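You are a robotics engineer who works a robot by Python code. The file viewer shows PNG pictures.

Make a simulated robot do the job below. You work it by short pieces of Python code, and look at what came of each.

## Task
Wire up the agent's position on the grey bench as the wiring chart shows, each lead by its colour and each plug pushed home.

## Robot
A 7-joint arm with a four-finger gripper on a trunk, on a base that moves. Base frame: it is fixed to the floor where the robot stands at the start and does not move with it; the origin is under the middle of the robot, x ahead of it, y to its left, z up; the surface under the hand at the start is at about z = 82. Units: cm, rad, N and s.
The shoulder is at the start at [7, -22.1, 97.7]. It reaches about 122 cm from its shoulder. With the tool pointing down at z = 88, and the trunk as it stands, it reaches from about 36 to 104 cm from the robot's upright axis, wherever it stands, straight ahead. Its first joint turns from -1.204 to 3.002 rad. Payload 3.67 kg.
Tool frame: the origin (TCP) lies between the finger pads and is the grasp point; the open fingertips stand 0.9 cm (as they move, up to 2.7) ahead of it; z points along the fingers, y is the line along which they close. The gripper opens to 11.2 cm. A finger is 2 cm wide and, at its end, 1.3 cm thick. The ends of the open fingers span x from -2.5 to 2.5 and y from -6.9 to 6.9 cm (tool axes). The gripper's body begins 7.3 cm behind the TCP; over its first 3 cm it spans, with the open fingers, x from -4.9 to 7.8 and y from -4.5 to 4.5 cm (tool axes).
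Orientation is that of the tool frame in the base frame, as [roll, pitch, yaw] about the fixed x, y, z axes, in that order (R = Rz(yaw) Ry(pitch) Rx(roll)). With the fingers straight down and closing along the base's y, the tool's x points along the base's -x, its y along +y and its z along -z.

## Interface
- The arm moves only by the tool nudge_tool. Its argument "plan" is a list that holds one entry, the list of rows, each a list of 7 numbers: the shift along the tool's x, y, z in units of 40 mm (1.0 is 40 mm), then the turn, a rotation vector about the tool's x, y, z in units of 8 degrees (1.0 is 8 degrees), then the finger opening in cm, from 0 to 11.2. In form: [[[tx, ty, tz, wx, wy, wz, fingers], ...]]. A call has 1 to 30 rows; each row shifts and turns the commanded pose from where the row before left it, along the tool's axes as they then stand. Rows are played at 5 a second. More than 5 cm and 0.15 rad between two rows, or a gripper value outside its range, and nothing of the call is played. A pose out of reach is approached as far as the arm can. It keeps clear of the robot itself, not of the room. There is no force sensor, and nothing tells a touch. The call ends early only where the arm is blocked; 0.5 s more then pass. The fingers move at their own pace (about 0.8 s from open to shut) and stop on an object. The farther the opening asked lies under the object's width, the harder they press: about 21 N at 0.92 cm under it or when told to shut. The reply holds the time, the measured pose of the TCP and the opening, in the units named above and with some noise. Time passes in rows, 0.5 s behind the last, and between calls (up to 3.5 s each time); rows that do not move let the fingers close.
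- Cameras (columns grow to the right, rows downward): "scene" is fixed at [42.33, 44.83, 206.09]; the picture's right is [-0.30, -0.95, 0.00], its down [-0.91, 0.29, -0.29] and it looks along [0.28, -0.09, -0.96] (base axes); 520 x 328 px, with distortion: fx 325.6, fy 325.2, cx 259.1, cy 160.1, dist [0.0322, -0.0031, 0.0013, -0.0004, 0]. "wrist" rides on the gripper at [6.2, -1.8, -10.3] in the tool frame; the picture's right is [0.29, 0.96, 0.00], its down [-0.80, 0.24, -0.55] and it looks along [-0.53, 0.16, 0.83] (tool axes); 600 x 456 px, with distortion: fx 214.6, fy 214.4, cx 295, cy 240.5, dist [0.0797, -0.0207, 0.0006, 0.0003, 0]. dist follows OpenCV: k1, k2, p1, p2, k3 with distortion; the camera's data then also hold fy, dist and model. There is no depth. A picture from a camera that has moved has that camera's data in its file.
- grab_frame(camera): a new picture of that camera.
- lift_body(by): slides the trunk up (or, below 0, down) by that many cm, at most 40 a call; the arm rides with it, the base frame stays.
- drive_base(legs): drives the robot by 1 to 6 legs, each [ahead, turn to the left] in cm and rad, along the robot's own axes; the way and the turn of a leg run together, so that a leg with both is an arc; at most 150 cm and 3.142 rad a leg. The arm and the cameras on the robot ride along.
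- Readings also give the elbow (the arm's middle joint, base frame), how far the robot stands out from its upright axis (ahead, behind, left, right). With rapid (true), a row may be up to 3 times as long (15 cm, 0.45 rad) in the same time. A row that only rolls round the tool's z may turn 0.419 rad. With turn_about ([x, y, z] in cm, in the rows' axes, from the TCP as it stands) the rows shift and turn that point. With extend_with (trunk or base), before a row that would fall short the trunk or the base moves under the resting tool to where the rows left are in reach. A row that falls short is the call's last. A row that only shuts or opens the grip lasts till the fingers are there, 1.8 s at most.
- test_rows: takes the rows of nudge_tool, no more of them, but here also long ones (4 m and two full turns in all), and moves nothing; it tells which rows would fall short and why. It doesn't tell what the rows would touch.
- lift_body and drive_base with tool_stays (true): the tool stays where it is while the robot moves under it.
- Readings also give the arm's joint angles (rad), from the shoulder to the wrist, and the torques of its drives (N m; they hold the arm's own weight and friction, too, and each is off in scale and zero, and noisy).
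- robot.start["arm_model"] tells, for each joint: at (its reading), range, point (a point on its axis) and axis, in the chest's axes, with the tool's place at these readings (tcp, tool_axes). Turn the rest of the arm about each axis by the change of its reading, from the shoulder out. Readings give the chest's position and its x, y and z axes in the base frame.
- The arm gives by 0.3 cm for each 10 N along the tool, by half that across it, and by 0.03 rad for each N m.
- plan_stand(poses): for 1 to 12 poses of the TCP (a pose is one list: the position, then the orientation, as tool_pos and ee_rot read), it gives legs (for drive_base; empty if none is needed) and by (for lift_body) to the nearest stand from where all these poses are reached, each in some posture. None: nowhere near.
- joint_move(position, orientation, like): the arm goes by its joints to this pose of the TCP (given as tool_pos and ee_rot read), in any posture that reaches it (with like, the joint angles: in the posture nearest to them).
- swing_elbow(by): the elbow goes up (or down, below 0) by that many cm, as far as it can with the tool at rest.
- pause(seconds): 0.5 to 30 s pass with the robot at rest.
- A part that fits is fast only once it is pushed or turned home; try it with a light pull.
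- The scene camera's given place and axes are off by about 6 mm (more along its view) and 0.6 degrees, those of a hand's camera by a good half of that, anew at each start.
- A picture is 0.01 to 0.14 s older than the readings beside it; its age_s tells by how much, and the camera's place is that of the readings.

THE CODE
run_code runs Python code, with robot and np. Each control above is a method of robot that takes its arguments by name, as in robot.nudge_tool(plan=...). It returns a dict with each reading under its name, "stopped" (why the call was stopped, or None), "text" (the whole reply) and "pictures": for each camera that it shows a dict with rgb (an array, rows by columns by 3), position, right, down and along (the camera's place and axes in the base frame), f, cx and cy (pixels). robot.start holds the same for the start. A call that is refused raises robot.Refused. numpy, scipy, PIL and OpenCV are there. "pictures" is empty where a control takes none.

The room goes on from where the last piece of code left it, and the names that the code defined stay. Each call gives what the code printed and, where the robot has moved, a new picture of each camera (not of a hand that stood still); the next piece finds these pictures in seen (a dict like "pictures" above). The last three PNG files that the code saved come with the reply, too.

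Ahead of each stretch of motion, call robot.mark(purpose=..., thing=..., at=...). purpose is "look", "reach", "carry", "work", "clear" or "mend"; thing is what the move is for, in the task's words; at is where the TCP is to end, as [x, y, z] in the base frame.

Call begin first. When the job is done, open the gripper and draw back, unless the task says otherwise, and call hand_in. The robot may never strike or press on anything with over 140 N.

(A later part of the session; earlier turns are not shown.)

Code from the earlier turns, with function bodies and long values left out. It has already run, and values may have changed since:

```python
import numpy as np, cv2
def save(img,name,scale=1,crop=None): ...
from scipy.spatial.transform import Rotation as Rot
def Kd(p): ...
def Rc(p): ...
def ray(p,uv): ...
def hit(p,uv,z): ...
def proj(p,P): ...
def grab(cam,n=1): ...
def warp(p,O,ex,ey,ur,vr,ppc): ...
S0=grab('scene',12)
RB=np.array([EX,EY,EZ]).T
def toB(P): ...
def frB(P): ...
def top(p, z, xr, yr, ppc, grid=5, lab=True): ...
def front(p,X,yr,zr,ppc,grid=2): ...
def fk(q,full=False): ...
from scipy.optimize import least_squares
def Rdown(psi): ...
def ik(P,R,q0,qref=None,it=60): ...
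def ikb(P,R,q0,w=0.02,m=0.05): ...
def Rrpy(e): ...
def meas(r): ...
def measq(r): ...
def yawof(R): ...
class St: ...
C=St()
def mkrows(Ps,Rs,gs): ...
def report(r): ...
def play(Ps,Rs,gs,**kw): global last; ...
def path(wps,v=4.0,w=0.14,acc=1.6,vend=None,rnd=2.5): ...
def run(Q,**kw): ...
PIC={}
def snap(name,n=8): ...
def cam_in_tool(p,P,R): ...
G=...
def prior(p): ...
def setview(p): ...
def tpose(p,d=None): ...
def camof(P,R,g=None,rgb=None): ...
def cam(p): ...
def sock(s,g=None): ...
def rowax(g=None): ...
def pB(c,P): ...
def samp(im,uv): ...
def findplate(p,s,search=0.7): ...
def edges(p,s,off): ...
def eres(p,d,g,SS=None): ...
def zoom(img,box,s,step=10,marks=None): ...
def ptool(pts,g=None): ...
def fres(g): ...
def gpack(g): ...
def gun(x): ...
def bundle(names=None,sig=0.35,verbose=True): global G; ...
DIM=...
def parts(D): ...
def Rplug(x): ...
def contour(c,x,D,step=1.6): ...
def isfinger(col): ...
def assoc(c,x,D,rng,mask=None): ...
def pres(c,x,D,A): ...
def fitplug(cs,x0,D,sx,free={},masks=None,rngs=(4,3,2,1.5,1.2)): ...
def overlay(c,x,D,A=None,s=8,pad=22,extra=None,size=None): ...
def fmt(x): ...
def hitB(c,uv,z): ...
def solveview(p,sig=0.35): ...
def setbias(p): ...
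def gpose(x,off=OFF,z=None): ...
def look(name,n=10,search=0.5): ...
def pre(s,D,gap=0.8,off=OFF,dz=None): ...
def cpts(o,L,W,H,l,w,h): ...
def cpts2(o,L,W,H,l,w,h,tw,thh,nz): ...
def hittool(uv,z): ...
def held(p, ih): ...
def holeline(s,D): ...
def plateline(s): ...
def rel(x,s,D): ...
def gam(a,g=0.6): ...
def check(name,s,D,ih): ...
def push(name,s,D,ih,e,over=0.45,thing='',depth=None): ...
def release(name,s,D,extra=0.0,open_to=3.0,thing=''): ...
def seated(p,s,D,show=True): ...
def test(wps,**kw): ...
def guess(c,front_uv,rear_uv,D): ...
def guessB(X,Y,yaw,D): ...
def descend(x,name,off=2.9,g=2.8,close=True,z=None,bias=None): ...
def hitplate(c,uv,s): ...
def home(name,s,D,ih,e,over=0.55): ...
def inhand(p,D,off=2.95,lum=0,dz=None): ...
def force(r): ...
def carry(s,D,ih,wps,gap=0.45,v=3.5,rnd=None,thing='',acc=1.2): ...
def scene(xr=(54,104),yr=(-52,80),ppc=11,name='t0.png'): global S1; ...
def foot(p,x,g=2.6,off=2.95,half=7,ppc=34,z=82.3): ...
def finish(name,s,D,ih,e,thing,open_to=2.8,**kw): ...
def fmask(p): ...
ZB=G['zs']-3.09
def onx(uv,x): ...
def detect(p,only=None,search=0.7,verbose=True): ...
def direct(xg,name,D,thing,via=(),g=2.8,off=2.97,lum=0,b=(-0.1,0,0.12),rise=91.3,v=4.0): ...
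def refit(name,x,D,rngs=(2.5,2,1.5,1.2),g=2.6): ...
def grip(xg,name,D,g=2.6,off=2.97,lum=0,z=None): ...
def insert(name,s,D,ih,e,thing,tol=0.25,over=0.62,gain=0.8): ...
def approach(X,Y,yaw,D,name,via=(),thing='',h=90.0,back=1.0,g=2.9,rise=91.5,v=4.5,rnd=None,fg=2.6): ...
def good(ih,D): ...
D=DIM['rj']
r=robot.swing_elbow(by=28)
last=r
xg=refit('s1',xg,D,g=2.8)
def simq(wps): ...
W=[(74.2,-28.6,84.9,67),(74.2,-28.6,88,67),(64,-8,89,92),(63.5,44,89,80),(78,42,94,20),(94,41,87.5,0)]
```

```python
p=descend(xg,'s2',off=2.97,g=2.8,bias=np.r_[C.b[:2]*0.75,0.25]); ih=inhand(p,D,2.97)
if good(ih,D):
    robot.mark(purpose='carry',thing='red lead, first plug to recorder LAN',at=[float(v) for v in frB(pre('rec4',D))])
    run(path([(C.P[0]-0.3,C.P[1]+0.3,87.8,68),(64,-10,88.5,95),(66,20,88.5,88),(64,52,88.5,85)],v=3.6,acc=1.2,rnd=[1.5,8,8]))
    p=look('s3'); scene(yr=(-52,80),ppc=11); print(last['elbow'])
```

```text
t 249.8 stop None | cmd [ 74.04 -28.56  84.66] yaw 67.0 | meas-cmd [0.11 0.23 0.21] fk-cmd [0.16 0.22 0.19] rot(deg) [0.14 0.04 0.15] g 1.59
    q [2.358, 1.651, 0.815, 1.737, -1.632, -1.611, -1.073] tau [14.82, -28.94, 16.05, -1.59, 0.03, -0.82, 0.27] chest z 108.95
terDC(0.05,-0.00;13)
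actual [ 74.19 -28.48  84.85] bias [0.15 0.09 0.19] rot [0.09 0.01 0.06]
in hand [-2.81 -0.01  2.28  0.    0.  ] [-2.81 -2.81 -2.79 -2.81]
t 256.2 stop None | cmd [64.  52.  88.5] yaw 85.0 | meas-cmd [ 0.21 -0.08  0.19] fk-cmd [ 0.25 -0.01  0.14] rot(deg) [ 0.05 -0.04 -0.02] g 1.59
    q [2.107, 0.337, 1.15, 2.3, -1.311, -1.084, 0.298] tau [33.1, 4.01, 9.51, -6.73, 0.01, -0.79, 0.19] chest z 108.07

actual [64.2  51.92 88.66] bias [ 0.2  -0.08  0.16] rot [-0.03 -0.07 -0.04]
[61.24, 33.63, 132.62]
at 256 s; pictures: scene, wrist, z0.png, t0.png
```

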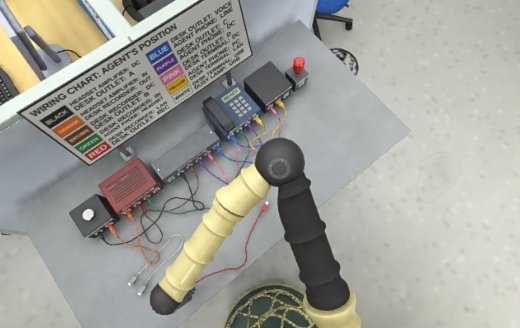

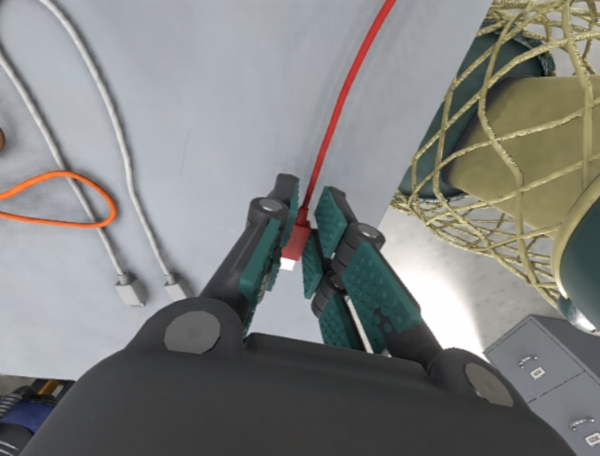

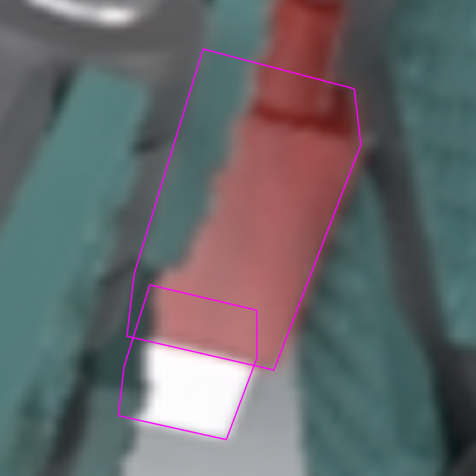

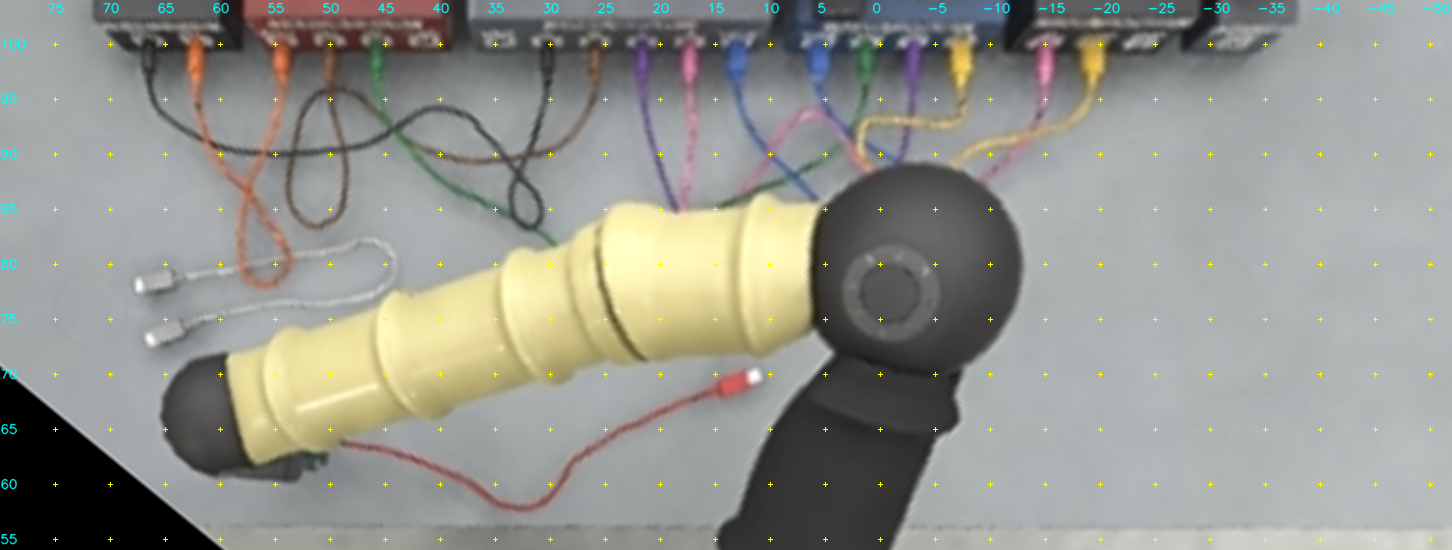

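```python
B0=np.array([0.03,0.08,0.25])
r=carry('rec4',D,ih,[(72,44,92.5,50),(88,41,91,3)],rnd=[5,2.5],v=3.6,thing='red lead, first plug to recorder LAN')
e=check('s4','rec4',D,ih)
```

```text
t 260.0 stop None | cmd [95.04 40.88 87.16] yaw -0.5 | meas-cmd [-0.11  0.04  0.2 ] fk-cmd [0.03 0.13 0.18] rot(deg) [-0.26 -0.11  0.03] g 1.66
    q [2.072, 0.407, 0.906, 1.707, -1.129, -1.11, 1.037] tau [43.74, -0.71, 12.67, -10.05, 0.18, -0.75, 0.1] chest z 108.06
amp2(0.15,-0.10;10) rec1(0.15,-0.05;8) REC(-0.05,-0.10;8) A(-0.05,-0.05;15) B(-0.05,-0.05;13)
actual [95.11 40.94 87.39] bias [0.06 0.06 0.23] rot [-0.25 -0.01  0.05]
tip-socket [-0.42 -0.03 -0.02] yaw -0.5
at 260 s; pictures: scene, wrist, o0.png
```

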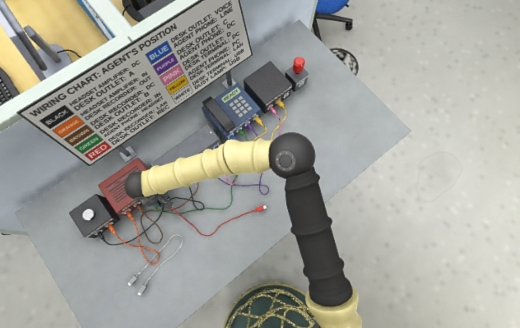

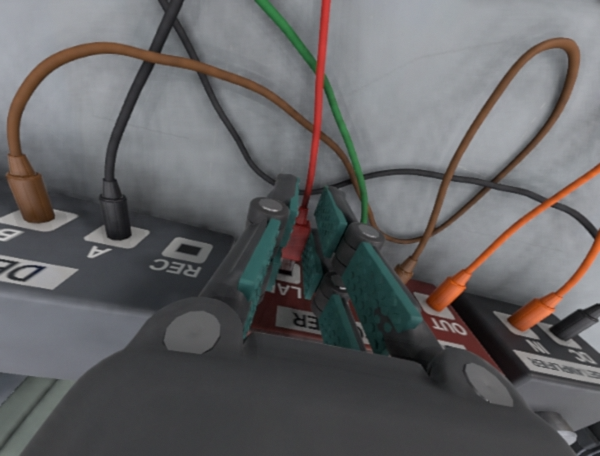

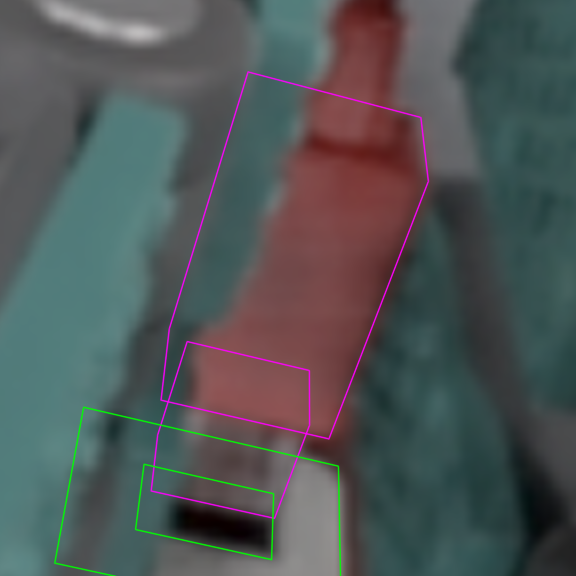

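```python
e,ok=finish('s5','rec4',D,ih,e,'red lead',open_to=2.9)
scene(yr=(-10,80),ppc=12)
```

```text
t 261.2 stop None | cmd [95.97 40.89 87.18] yaw -0.5 | meas-cmd [0.11 0.03 0.34] fk-cmd [-0.17  0.12  0.31] rot(deg) [-0.2   0.17  0.26] g 1.61
    q [2.059, 0.407, 0.92, 1.681, -1.129, -1.126, 1.019] tau [43.13, 1.33, 10.42, -11.41, -0.57, -0.6, 0.36] chest z 107.97
amp2(0.15,-0.05;14) rec1(0.10,-0.00;10) REC(-0.00,-0.00;10) A(-0.00,-0.00;15) B(-0.00,-0.00;11)
actual [95.97 40.92 87.43] bias [-0.    0.02  0.25] rot [-0.14  0.11  0.2 ]
tip-socket [ 0.44 -0.03  0.01] yaw -0.3
force 0.4
t 262.3 stop None | cmd [97.24 40.88 87.18] yaw -0.5 | meas-cmd [-0.59  0.03  0.3 ] fk-cmd [-0.57  0.35  0.3 ] rot(deg) [-0.02  0.75  0.08] g 1.61
    q [2.049, 0.396, 0.92, 1.648, -1.108, -1.138, 0.995] tau [46.58, 2.11, 11.72, -21.04, -3.92, 2.78, 0.03] chest z 107.96
amp2(0.05,-0.00;13) rec1(0.05,-0.00;9) REC(-0.00,-0.00;13) A(-0.00,0.05;15) B(0.05,-0.00;11)
actual [96.66 40.96 87.46] bias [-0.57  0.08  0.28] rot [-0.04  0.78  0.06]
tip-socket [ 1.11  0.02 -0.01] yaw -0.5
push force ~14.2 N
t 263.1 stop None | cmd [96.63 40.89 87.18] yaw -0.5 | meas-cmd [0.3  0.05 0.04] fk-cmd [ 0.25 -0.05  0.02] rot(deg) [0.15 0.11 0.03] g 2.92
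    q [2.053, 0.4, 0.915, 1.655, -1.117, -1.126, 1.002] tau [44.54, -0.72, 11.71, -8.36, 0.13, -0.63, 0.18] chest z 107.85
amp2(0.05,-0.05;14) rec1(0.05,-0.05;9) REC(-0.00,-0.10;10) A(0.05,-0.05;15)
actual [96.91 40.89 87.32] bias [0.27 0.   0.14] rot [0.07 0.15 0.06]
seated rec4 gap 0.03 dy 0.01 (54, 0.25)
at 263 s; pictures: scene, wrist, o0.png, t0.png
```

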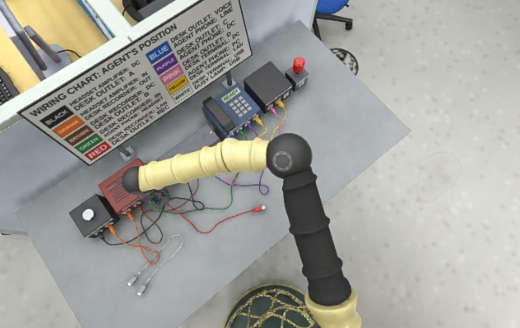

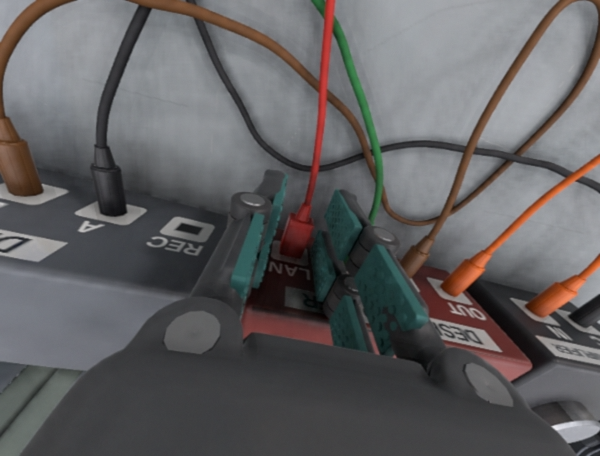

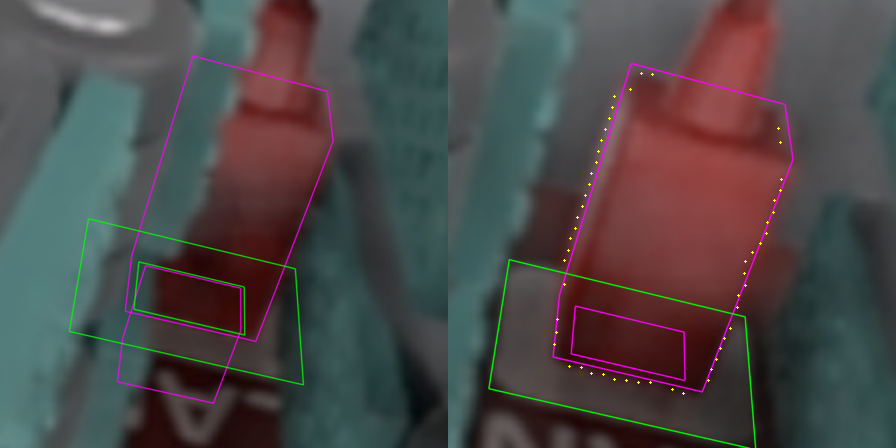

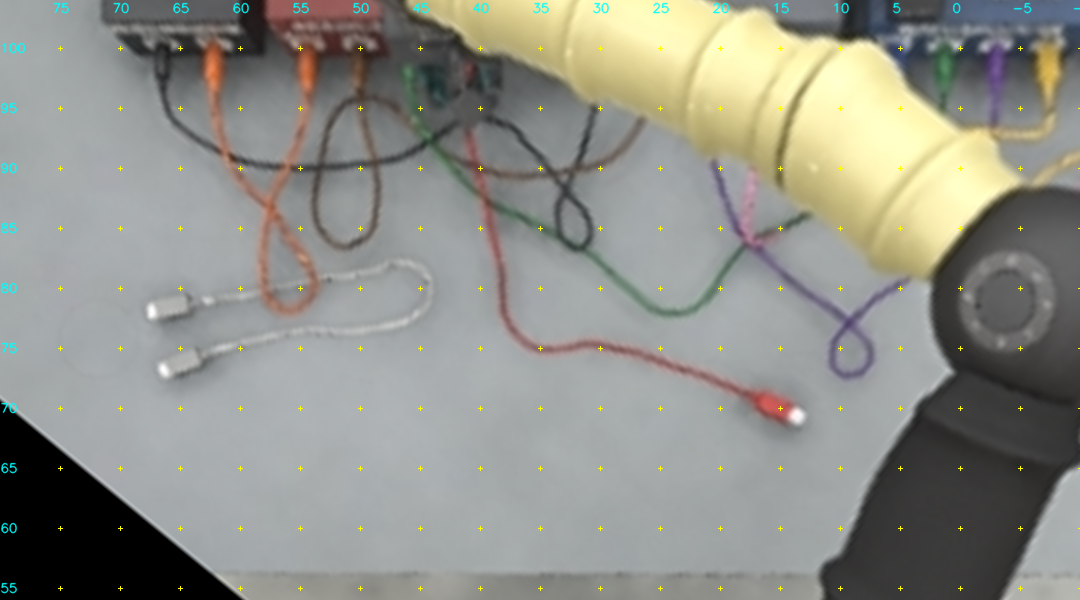

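```python
W=[(96,40.9,92.5,C.yaw),(84,30,95,-50),(71,18,90,-110),(70.6,17,85,-110)]
print(simq(W)[::5].round(2)); test(W)
xg=approach(69.6,14.2,-110,D,'t0',via=[(84,30,95,-50)],thing='red lead, second plug',rise=92.5,fg=2.8,g=3.0)
```

```text
[[  96.45   40.89   88.73   -0.53    2.07    0.41    0.92    1.67   -1.11   -1.14    1.01   69.68    5.48  129.52]
 [  88.23   33.84   94.12  -32.56    2.29    0.55    0.81    1.91   -1.06   -1.11    1.57   61.93   -1.32  136.02]
 [  79.3    25.66   93.19  -71.68    2.49    0.67    0.6     2.15   -1.09   -1.01    2.24   53.62   -7.19  139.4 ]
 [  70.96   17.79   88.64 -109.68    2.66    0.75    0.3     2.35   -1.2    -0.88    2.88   46.64  -11.21  140.55]]
18 every row is in reach
t 267.1 stop None | cmd [70.72 18.   90.  ] yaw -110.0 | meas-cmd [ 0.21 -0.05  0.1 ] fk-cmd [ 0.3  -0.    0.03] rot(deg) [ 0.06 -0.18  0.28] g 2.92
    q [2.677, 0.759, 0.314, 2.346, -1.182, -0.899, 2.869] tau [23.0, -15.63, 6.77, -8.32, 0.1, -0.84, 0.25] chest z 108.1
HEADSET(-0.00,0.05;10) phoDC(-0.00,0.05;12)
actual [70.95 17.92 90.05] bias [ 0.24 -0.08  0.05] rot [ 0.02 -0.09  0.28]
X 69.58 Y 14.38 Z 82.57 yaw -115.6 pitch -0.0 roll -0.0 (37, 0.17)
at 267 s; pictures: scene, wrist, o0.png
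```

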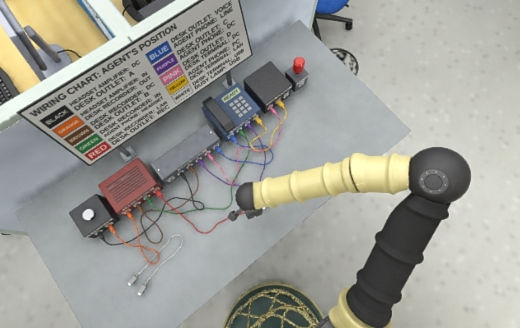

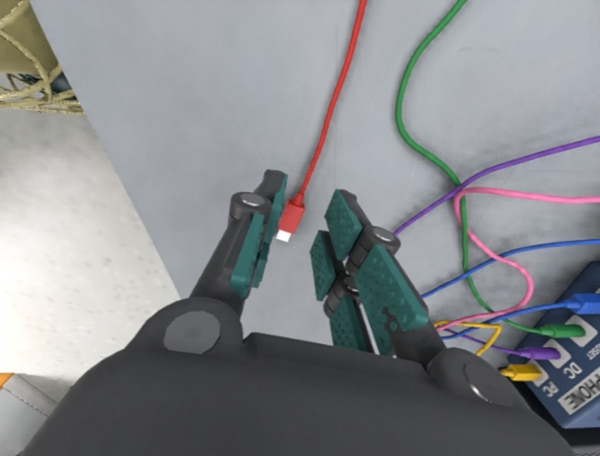

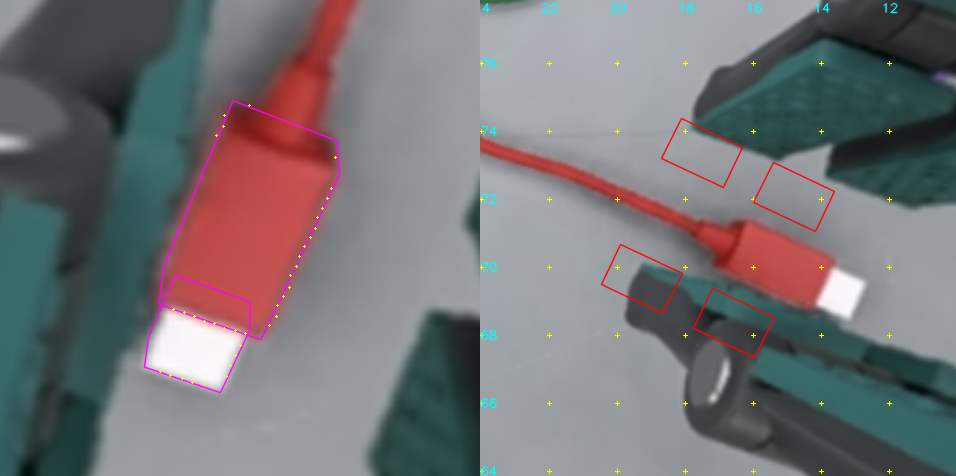

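```python
xg[3]=np.radians(-113.5)
p=descend(xg,'t1',off=3.0,g=2.8,bias=np.r_[C.b[:2]*0.7,0.14]); ih=inhand(p,D,3.0)
B0=np.array([0.05,0.06,0.25])
if good(ih,D) and not last['stopped']:
    r=carry('REC',D,ih,[(C.P[0]+0.2,C.P[1]+0.3,90.5,-110),(78,27,95.5,-55),(87.5,34.4,92.5,-3)],rnd=[2.5,4,2.5],v=3.8,thing='red lead, second plug to outlet REC')
    e=check('t2','REC',D,ih)
```

```text
t 269.0 stop None | cmd [70.62 17.18 84.77] yaw -113.5 | meas-cmd [0.12 0.09 0.12] fk-cmd [ 0.28 -0.01  0.29] rot(deg) [0.11 0.11 0.35] g 1.59
    q [2.597, 0.737, 0.267, 2.349, -1.279, -0.805, 2.978] tau [24.21, -13.88, 6.34, -7.48, 0.15, -0.88, 0.37] chest z 108.03
terDC(0.05,-0.05;10)
actual [70.82 17.19 84.96] bias [0.21 0.01 0.19] rot [0.09 0.07 0.31]
in hand [-3.09 -0.01  2.39  0.    0.  ] [-3.08 -3.1  -3.06 -3.1 ]
t 273.6 stop None | cmd [94.69 34.22 87.27] yaw -0.5 | meas-cmd [ 0.02 -0.01  0.14] fk-cmd [0.01 0.09 0.02] rot(deg) [0.15 0.34 0.43] g 1.61
    q [2.1, 0.51, 0.86, 1.751, -1.143, -1.108, 0.963] tau [43.05, -2.68, 13.51, -7.59, 0.08, -0.52, 0.12] chest z 108.13
amp2(0.20,-0.05;13) rec1(0.15,0.05;10) rec2(0.10,0.05;10) B(-0.05,0.05;11) C(-0.05,0.05;15)
actual [94.75 34.23 87.38] bias [0.07 0.01 0.1 ] rot [0.08 0.37 0.34]
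tip-socket [-0.45 -0.02 -0.17] yaw -0.2
at 274 s; pictures: scene, wrist, z0.png, o0.png
```

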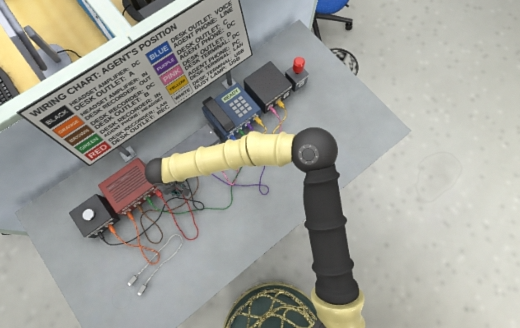

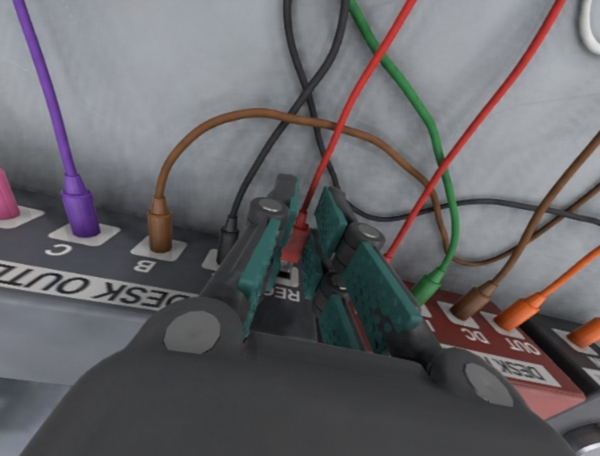

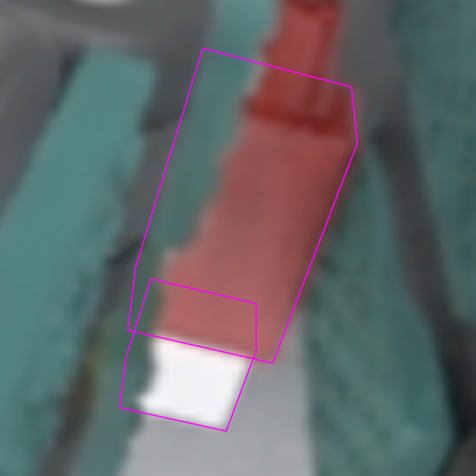

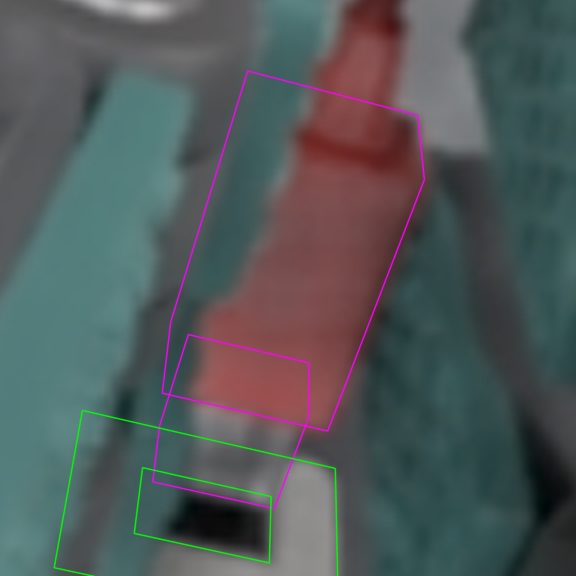

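```python
e,ok=finish('t3','REC',D,ih,e,'red lead',open_to=2.9)
scene(yr=(-10,80),ppc=12)
```

```text
t 274.7 stop None | cmd [95.65 34.23 87.41] yaw -0.5 | meas-cmd [-0.    0.02  0.15] fk-cmd [-0.    0.04  0.08] rot(deg) [0.04 0.46 0.37] g 1.61
    q [2.094, 0.503, 0.862, 1.723, -1.131, -1.115, 0.942] tau [43.61, -1.41, 12.52, -12.17, -0.58, -0.57, 0.11] chest z 108.13
rec1(0.05,-0.00;10) rec2(0.05,-0.00;10) B(0.05,0.05;13) C(0.05,0.05;15)
actual [95.65 34.24 87.6 ] bias [0.   0.02 0.19] rot [0.11 0.47 0.34]
tip-socket [0.45 0.   0.04] yaw -0.2
force 0.5
t 275.7 stop None | cmd [96.9  34.22 87.41] yaw -0.5 | meas-cmd [-0.6   0.03  0.18] fk-cmd [-0.52  0.02  0.34] rot(deg) [-0.03  0.86  0.2 ] g 1.6
    q [2.082, 0.494, 0.871, 1.693, -1.121, -1.133, 0.929] tau [48.51, -1.31, 13.73, -20.62, -4.03, 3.11, 0.12] chest z 108.21
rec2(0.05,-0.00;10) rec3(0.05,-0.00;9) B(-0.05,-0.00;16) C(-0.05,-0.00;15)
actual [96.33 34.27 87.6 ] bias [-0.57  0.06  0.19] rot [-0.08  0.92  0.17]
tip-socket [1.1  0.02 0.01] yaw -0.4
push force ~15.6 N
t 276.9 stop None | cmd [96.28 34.22 87.41] yaw -0.5 | meas-cmd [0.2  0.07 0.08] fk-cmd [0.09 0.04 0.09] rot(deg) [0.09 0.11 0.08] g 2.93
    q [2.089, 0.497, 0.864, 1.705, -1.133, -1.117, 0.937] tau [44.48, -1.58, 10.89, -8.84, -0.01, -0.57, 0.29] chest z 108.1
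rec1(0.10,-0.05;12) rec2(0.10,-0.05;10) B(-0.00,-0.05;14) C(-0.00,-0.05;15)
actual [96.47 34.2  87.56] bias [ 0.19 -0.02  0.15] rot [0.03 0.09 0.14]
seated REC gap 0.03 dy 0.01 (54, 0.3)
at 277 s; pictures: scene, wrist, o0.png, t0.png
```

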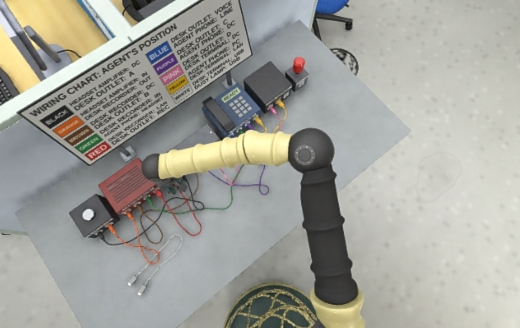

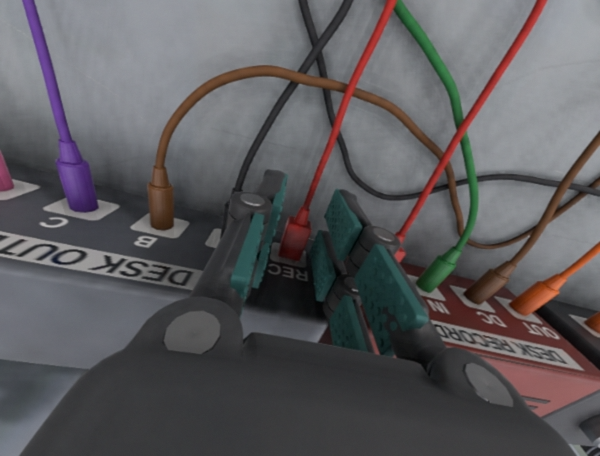

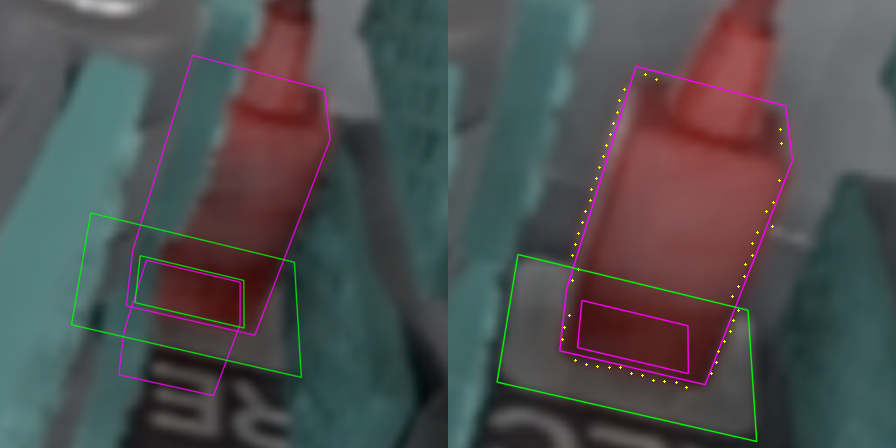

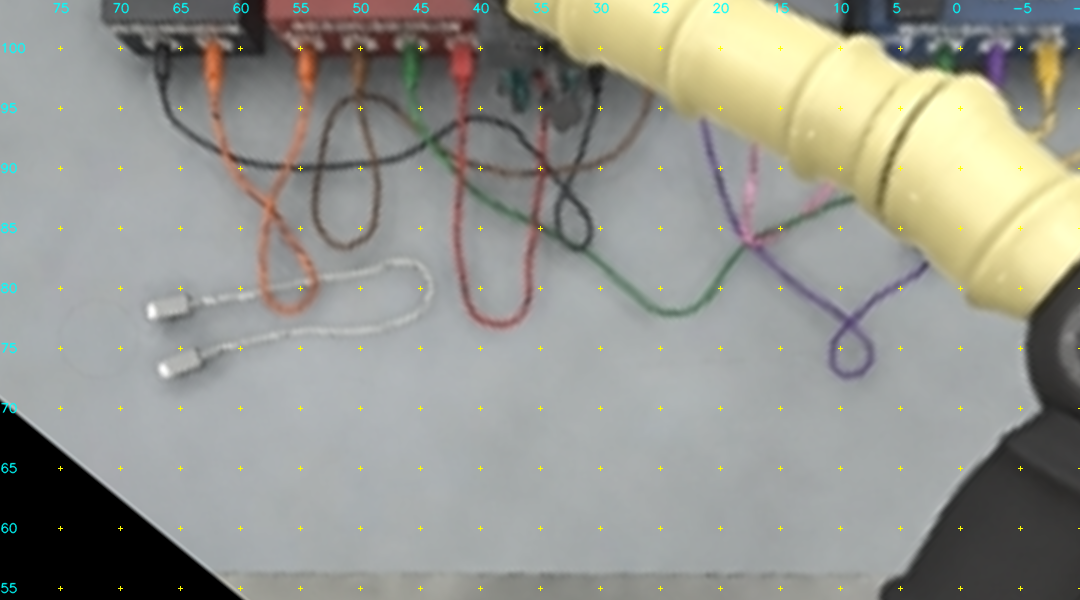

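```python
save(np.hstack([zoom(PIC['l1']['rgb'],(460,140,530,235),8,step=5),zoom(PIC['k1']['rgb'],(520,170,600,265),8,step=5),zoom(PIC['j1']['rgb'],(500,305,555,355),8*95/50,step=5)[:760]]),'z0.png')
p=PIC['e0']; save(front(cam(p),sock('lamp')[0],(-33,-28.5),(83,87.5),100,grid=1),'f0.png')
```

```text
at 277 s; pictures: f0.png
```

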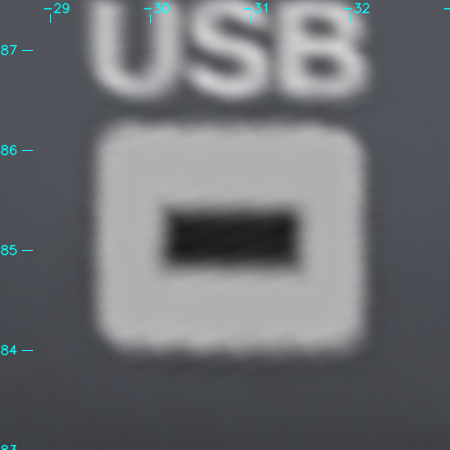

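```python
save(np.hstack([zoom(PIC['l1']['rgb'],(460,140,530,235),8,step=5),zoom(PIC['k1']['rgb'],(520,170,600,265),8,step=5)]),'z2.png')
```

```text
at 277 s; pictures: z2.png
```

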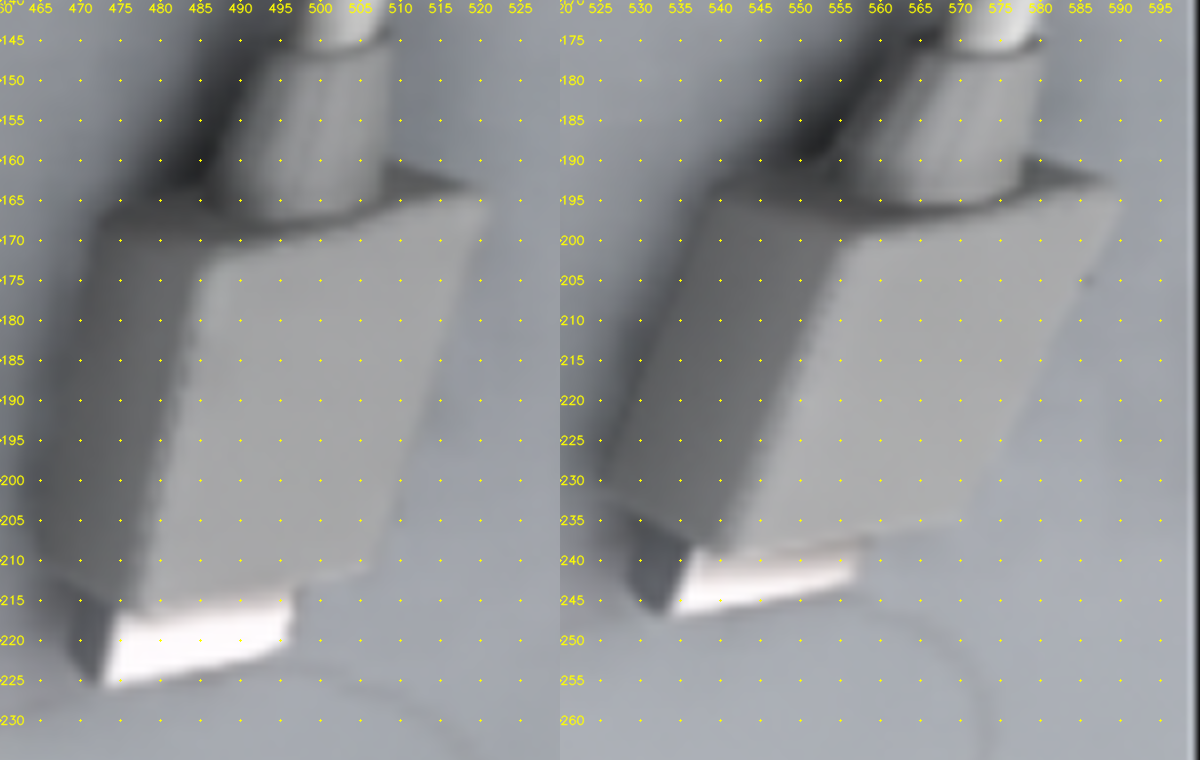

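```python
ob={'l1':[('b',0,-1,1,(484.8,171.8)),('b',0,1,1,(522,163.5)),('b',1,-1,1,(476.3,217.3)),('b',1,1,1,(506.7,211.3)),('b',0,-1,-1,(472,167)),('b',1,-1,-1,(465,212)),('n',1,-1,1,(472.8,226)),('n',1,1,1,(495.5,221.3)),('n',1,-1,-1,(468,221.5))],
'k1':[('b',0,-1,1,(555.3,199.8)),('b',0,1,1,(591,193)),('b',1,-1,1,(540.5,240)),('b',1,1,1,(570,235.3)),('b',0,-1,-1,(538.5,193)),('b',1,-1,-1,(525,232)),('n',1,-1,1,(533.7,247)),('n',1,1,1,(556.7,242.7)),('n',1,-1,-1,(528,242.5))]}
def f(z):
    e_=[]
    for i,(k,o) in enumerate(ob.items()):
        x=np.r_[z[6+3*i:8+3*i],ZB+z[2]/2,z[8+3*i],0,0]
        e_+=list((pB(cam(PIC[k]),cpts(o,*z[:6])@Rplug(x).T+x[:3])-np.array([q[4] for q in o])).ravel())
    return np.array(e_)
s=least_squares(f,[2.7,1.6,1.0,1.0,1.2,.45,78.3,67,1.7,78.3,67,1.7]); print(s.x.round(3),s.fun.std().round(2))
DIM['usb']=dict(kind='box',**dict(zip(('L','W','H','l','w','h'),s.x[:6].round(2))),dzmax=2.65); D=DIM['usb']
W=[(96,34.2,92.5,C.yaw),(84,48,95,50),(74.8,61.5,90,108),(74.5,62.5,85,108)]; test(W)
xg=approach(73.5,65.4,108,D,'u0',via=[(84,48,95,50)],thing='white lead, first plug',rise=92.5,fg=2.9,g=3.2)
```

```text
[ 2.758  1.558  1.008  0.759  1.216  0.422 78.142 67.511  1.942 78.108 67.476  1.952] 0.56
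18 every row is in reach
t 281.2 stop None | cmd [74.96 61.72 90.  ] yaw 108.0 | meas-cmd [0.04 0.05 0.17] fk-cmd [0.06 0.08 0.17] rot(deg) [-0.17 -0.02  0.13] g 3.18
    q [2.002, 0.195, 1.23, 1.948, -1.244, -1.203, -0.278] tau [39.15, 7.23, 11.54, -7.72, 0.05, -0.67, 0.13] chest z 108.12

actual [75.01 61.74 90.15] bias [0.05 0.02 0.15] rot [-0.15  0.02  0.12]
X 73.68 Y 65.78 Z 82.55 yaw 111.0 pitch -0.0 roll 0.0 (38, 0.14)
at 281 s; pictures: scene, wrist, o0.png
```

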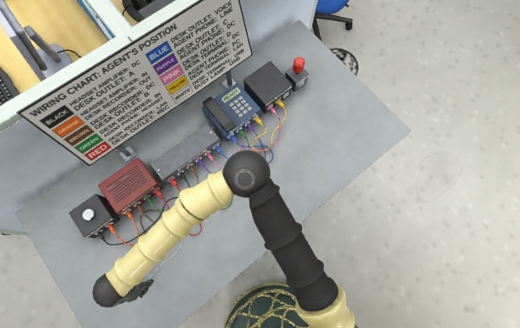

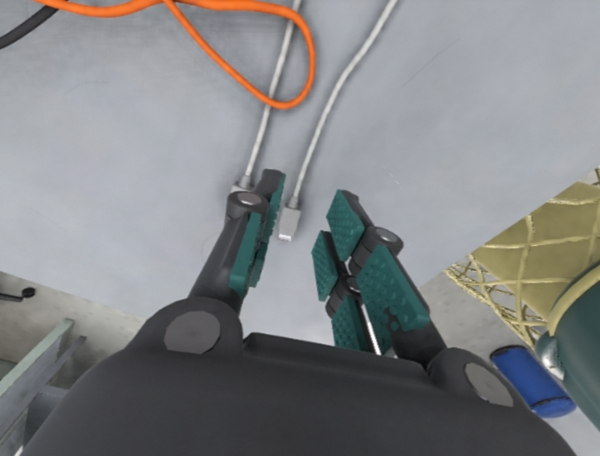

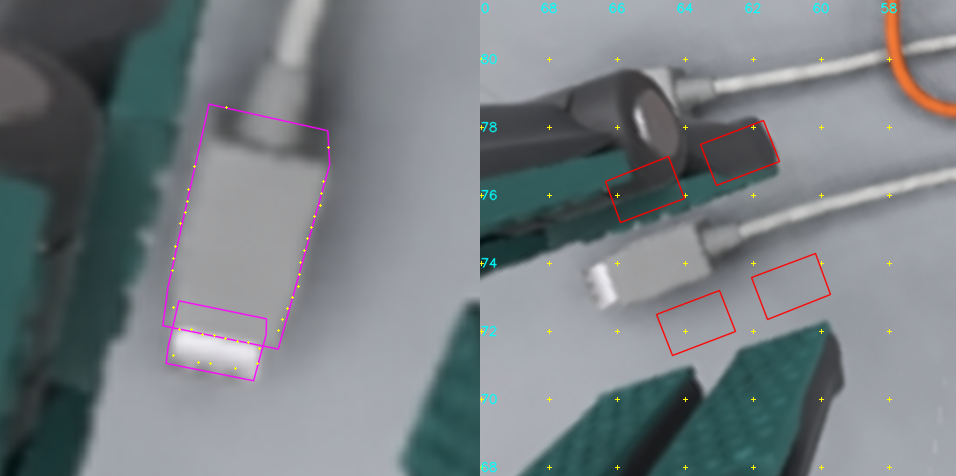

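```python
W=[(74.7,63,85,110),(74.3,62.6,88,110),(65,47,88.5,100),(65.5,20,88.5,95),(65,-15,88.5,85),(72,-31,90,45),(85,-31,90,0),(94.5,-30.8,87.5,0)]
print(simq(W)[::4].round(2)); test(W)
```

```text
[[ 74.88  62.11  88.49 108.6    1.99   0.18   1.22   1.95  -1.27  -1.18  -0.27  73.78  17.15 127.8 ]
 [ 68.91  53.55  88.29 104.2    2.04   0.33   1.17   2.19  -1.32  -1.14  -0.12  71.23   9.5  129.71]
 [ 65.15  38.92  88.5   98.5    2.12   0.65   1.07   2.42  -1.38  -1.15  -0.1   63.6   -5.38 129.43]
 [ 65.44  23.34  88.5   95.62   2.22   1.05   0.92   2.48  -1.43  -1.29  -0.37  49.44 -20.2  123.52]
 [ 65.33   7.75  88.5   91.5    2.35   1.47   0.83   2.41  -1.5   -1.54  -0.69  32.91 -27.81 111.94]
 [ 65.1   -7.83  88.5   87.05   2.4    1.76   0.89   2.24  -1.6   -1.77  -1.    22.34 -27.83 101.25]
 [ 68.07 -22.02  89.16  67.45   2.42   1.79   0.93   1.95  -1.65  -1.81  -0.98  21.54 -27.64 100.36]
 [ 74.54 -31.    90.    36.2    2.41   1.64   0.86   1.65  -1.61  -1.7   -0.61  26.87 -28.36 106.07]
 [ 83.57 -31.    90.     4.94   2.31   1.4    0.78   1.46  -1.45  -1.53  -0.09  35.62 -27.18 113.88]
 [ 94.5  -30.8   87.5    0.     2.09   1.14   0.78   1.16  -1.25  -1.38  -0.1   47.79 -22.61 117.85]]
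30 every row is in reach
at 281 s; pictures: scene, wrist
```

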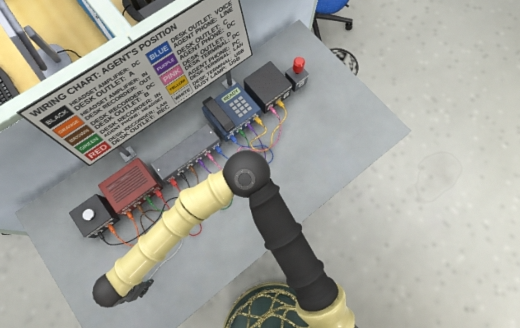

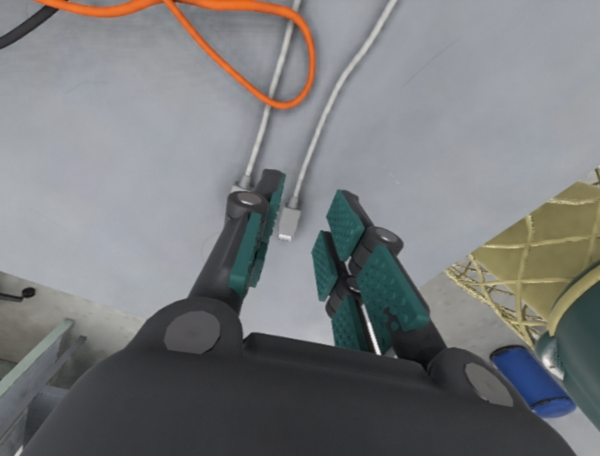

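```python
save(np.hstack([zoom(PIC['e0']['rgb'],(0,240,180,456),3,step=20),zoom(PIC['h2']['rgb'],(0,240,180,456),3,step=20),zoom(PIC['h3']['rgb'],(0,240,180,456),3,step=20)]),'z0.png')
S2=grab('scene',12)
save(np.hstack([zoom(S2['rgb'],(275,48,320,98),12,step=5),zoom(S0['rgb'],(355,10,430,90),7.5,step=10)]),'z1.png')
```

```text
at 281 s; pictures: z0.png, z1.png
```

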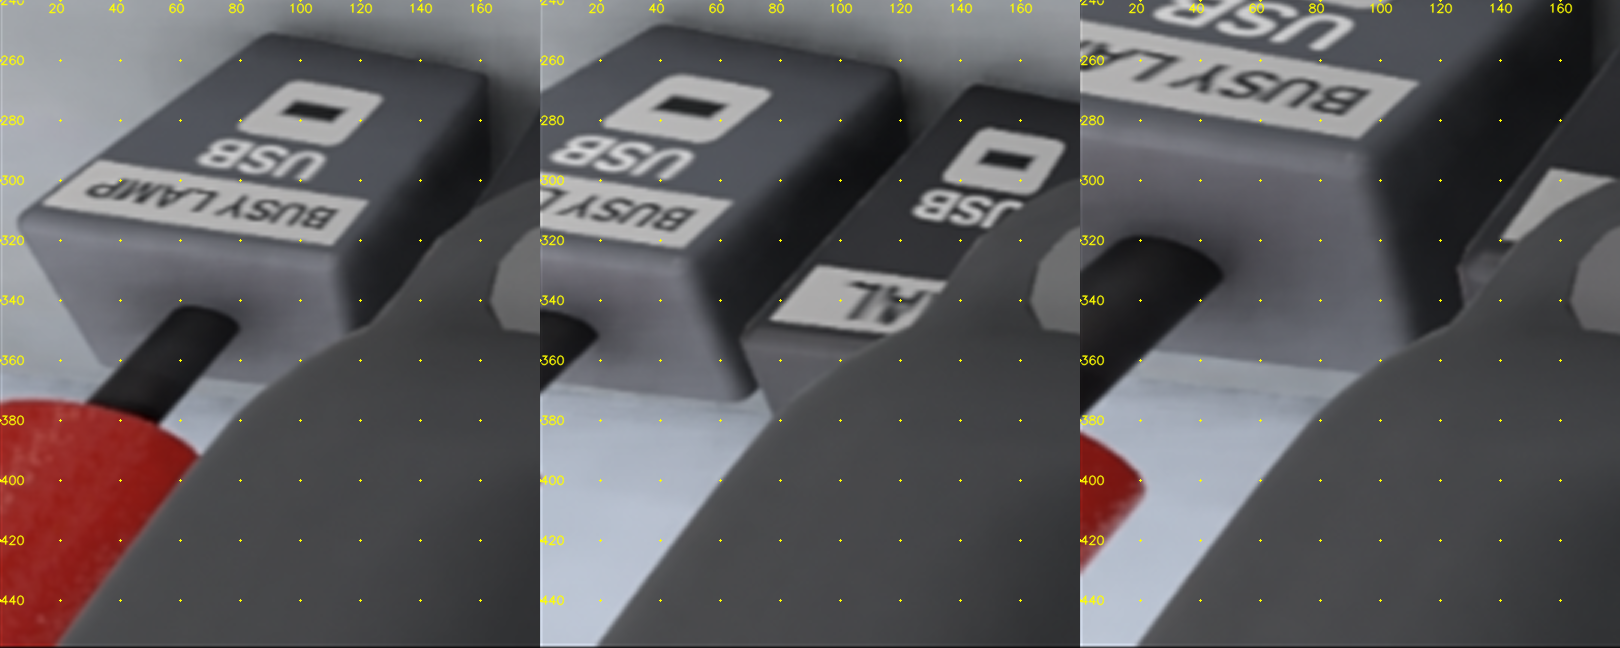

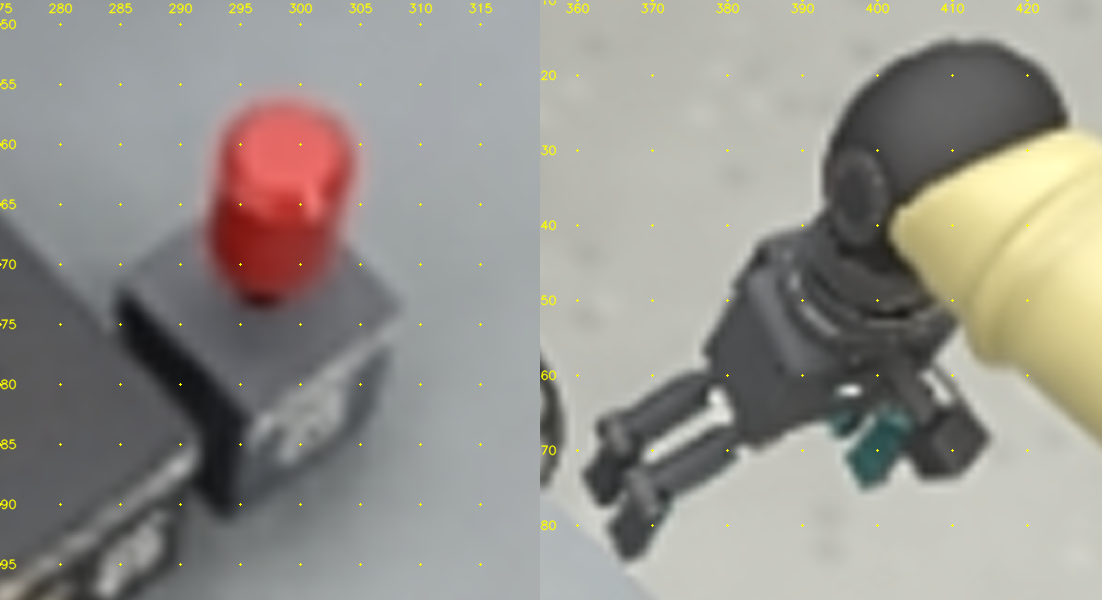

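```python
S=sock('lamp'); print('lamp socket',S.round(2))
ce=cam(PIC['e0']); ch=cam(PIC['h3'])
print('top front corners',hitplate(ce,(112,327),'lamp').round(2),hitplate(ce,(6,312),'lamp').round(2))
zt=89.55
print('rear corner',hitB(ce,(36,363),zt).round(2),'stem foot e0',hitB(ce,(61,343),zt).round(2),hitB(ce,(80,349),zt).round(2),'h3',hitB(ch,(48,332),zt).round(2),hitB(ch,(20,318),zt).round(2))
def cylpts(cx,cy,r,z0,z1):
    a=np.linspace(0,2*np.pi,60); return [np.c_[cx+r*np.cos(a),cy+r*np.sin(a),np.full(60,z)] for z in(z0,z1)]
def drawc(c,box,s,cs,off=(0,0)):
    o=zoom(c['rgb'],box,s,step=0)
    for q in cs:
        u=pB(c,q)+off; u=u[u[:,0]>-500]; cv2.polylines(o,[((u-box[:2])*s*16).astype(np.int32)],False,(0,255,255),1,cv2.LINE_AA,4)
    return o
cx=S[0]+3.5; cy=S[1]; cs=cylpts(cx,cy,2.0,93.2,98.5)+cylpts(cx,cy,0.6,zt,93.2)
boxl=[np.array([[S[0],cy-3.5,zt],[S[0],cy+3.5,zt],[S[0]+7,cy+3.5,zt],[S[0]+7,cy-3.5,zt],[S[0],cy-3.5,zt]])]
d=np.array([295.7,83.2])-pB(S2,[S[0],cy+3.5,zt]); print('scene shift',d)
save(np.hstack([drawc(ce,(0,256,160,456),3,cs+boxl),drawc(ch,(0,256,160,456),3,cs+boxl),drawc(S2,(275,48,320,98),12,cs+boxl,d)]),'z0.png')
```

```text
lamp socket [ 98.8  -30.8   85.13]
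top front corners [ 98.83 -27.32  89.65] [ 98.77 -34.    89.62]
rear corner [105.97 -34.2   89.55] stem foot e0 [102.16 -31.46  89.55] [102.77 -30.24  89.55] h3 [102.85 -30.29  89.55] [101.86 -31.29  89.55]
scene shift [-0.49079909 -0.60986622]
at 281 s; pictures: z0.png
```

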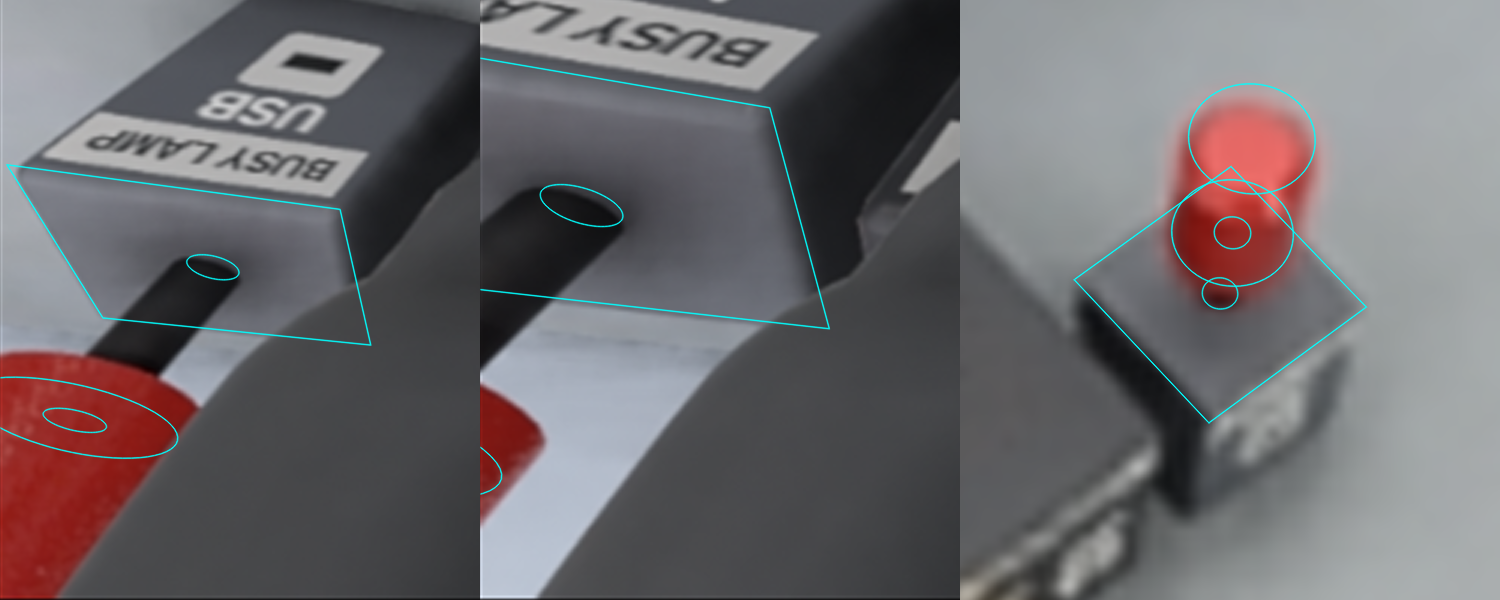

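```python
import inspect
print(sock('lamp'),sock('ter3'), G)
scene()
save(zoom(gam(PIC['u0']['rgb'],.75),(0,0,600,456),2),'w0.png')
x=refit('u0',xg,D,g=3.0)
```

```text
[ 98.79857959 -30.7955544   85.13179648] [ 98.87330825 -22.48786977  85.13179648] {'dt': array([-0.00640302, -0.26047527,  0.33791318]), 'dr': array([0.00187604, 0.00433517, 0.00616747]), 'X0': np.float64(99.23940743950297), 'phi': np.float64(-0.00920222573356124), 'zs': np.float64(85.13179647739621), 'sp': np.float64(4.20095950530207), 'w': np.float64(2.620780937640839), 'h': np.float64(2.22234685341894), 'bloom': np.float64(0.10673973725001086), 'Y': {'amp': np.float64(65.31554847752774), 'rec': np.float64(53.51176498972182), 'out': np.float64(34.22935380670076), 'pho': np.float64(6.013051920279088), 'ter': np.float64(-14.087622749647307), 'lam': np.float64(-30.797578162574982)}, 'dX': {'amp': np.float64(0.009452184271175869), 'rec': np.float64(-0.005200760958672505), 'out': np.float64(0.00043099512078246047), 'pho': np.float64(-0.000967875408101702), 'ter': np.float64(-0.002712636073185931), 'lam': np.float64(-0.0009899569303637758)}, 'f': array([2.49372453, 0.50208587, 5.62237579, 0.8879988 , 1.72130998, 2.6580682 ])}
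X 73.68 Y 65.78 Z 82.55 yaw 111.0 pitch -0.0 roll 0.0 (39, 0.15)
at 281 s; pictures: t0.png, w0.png, o0.png
```

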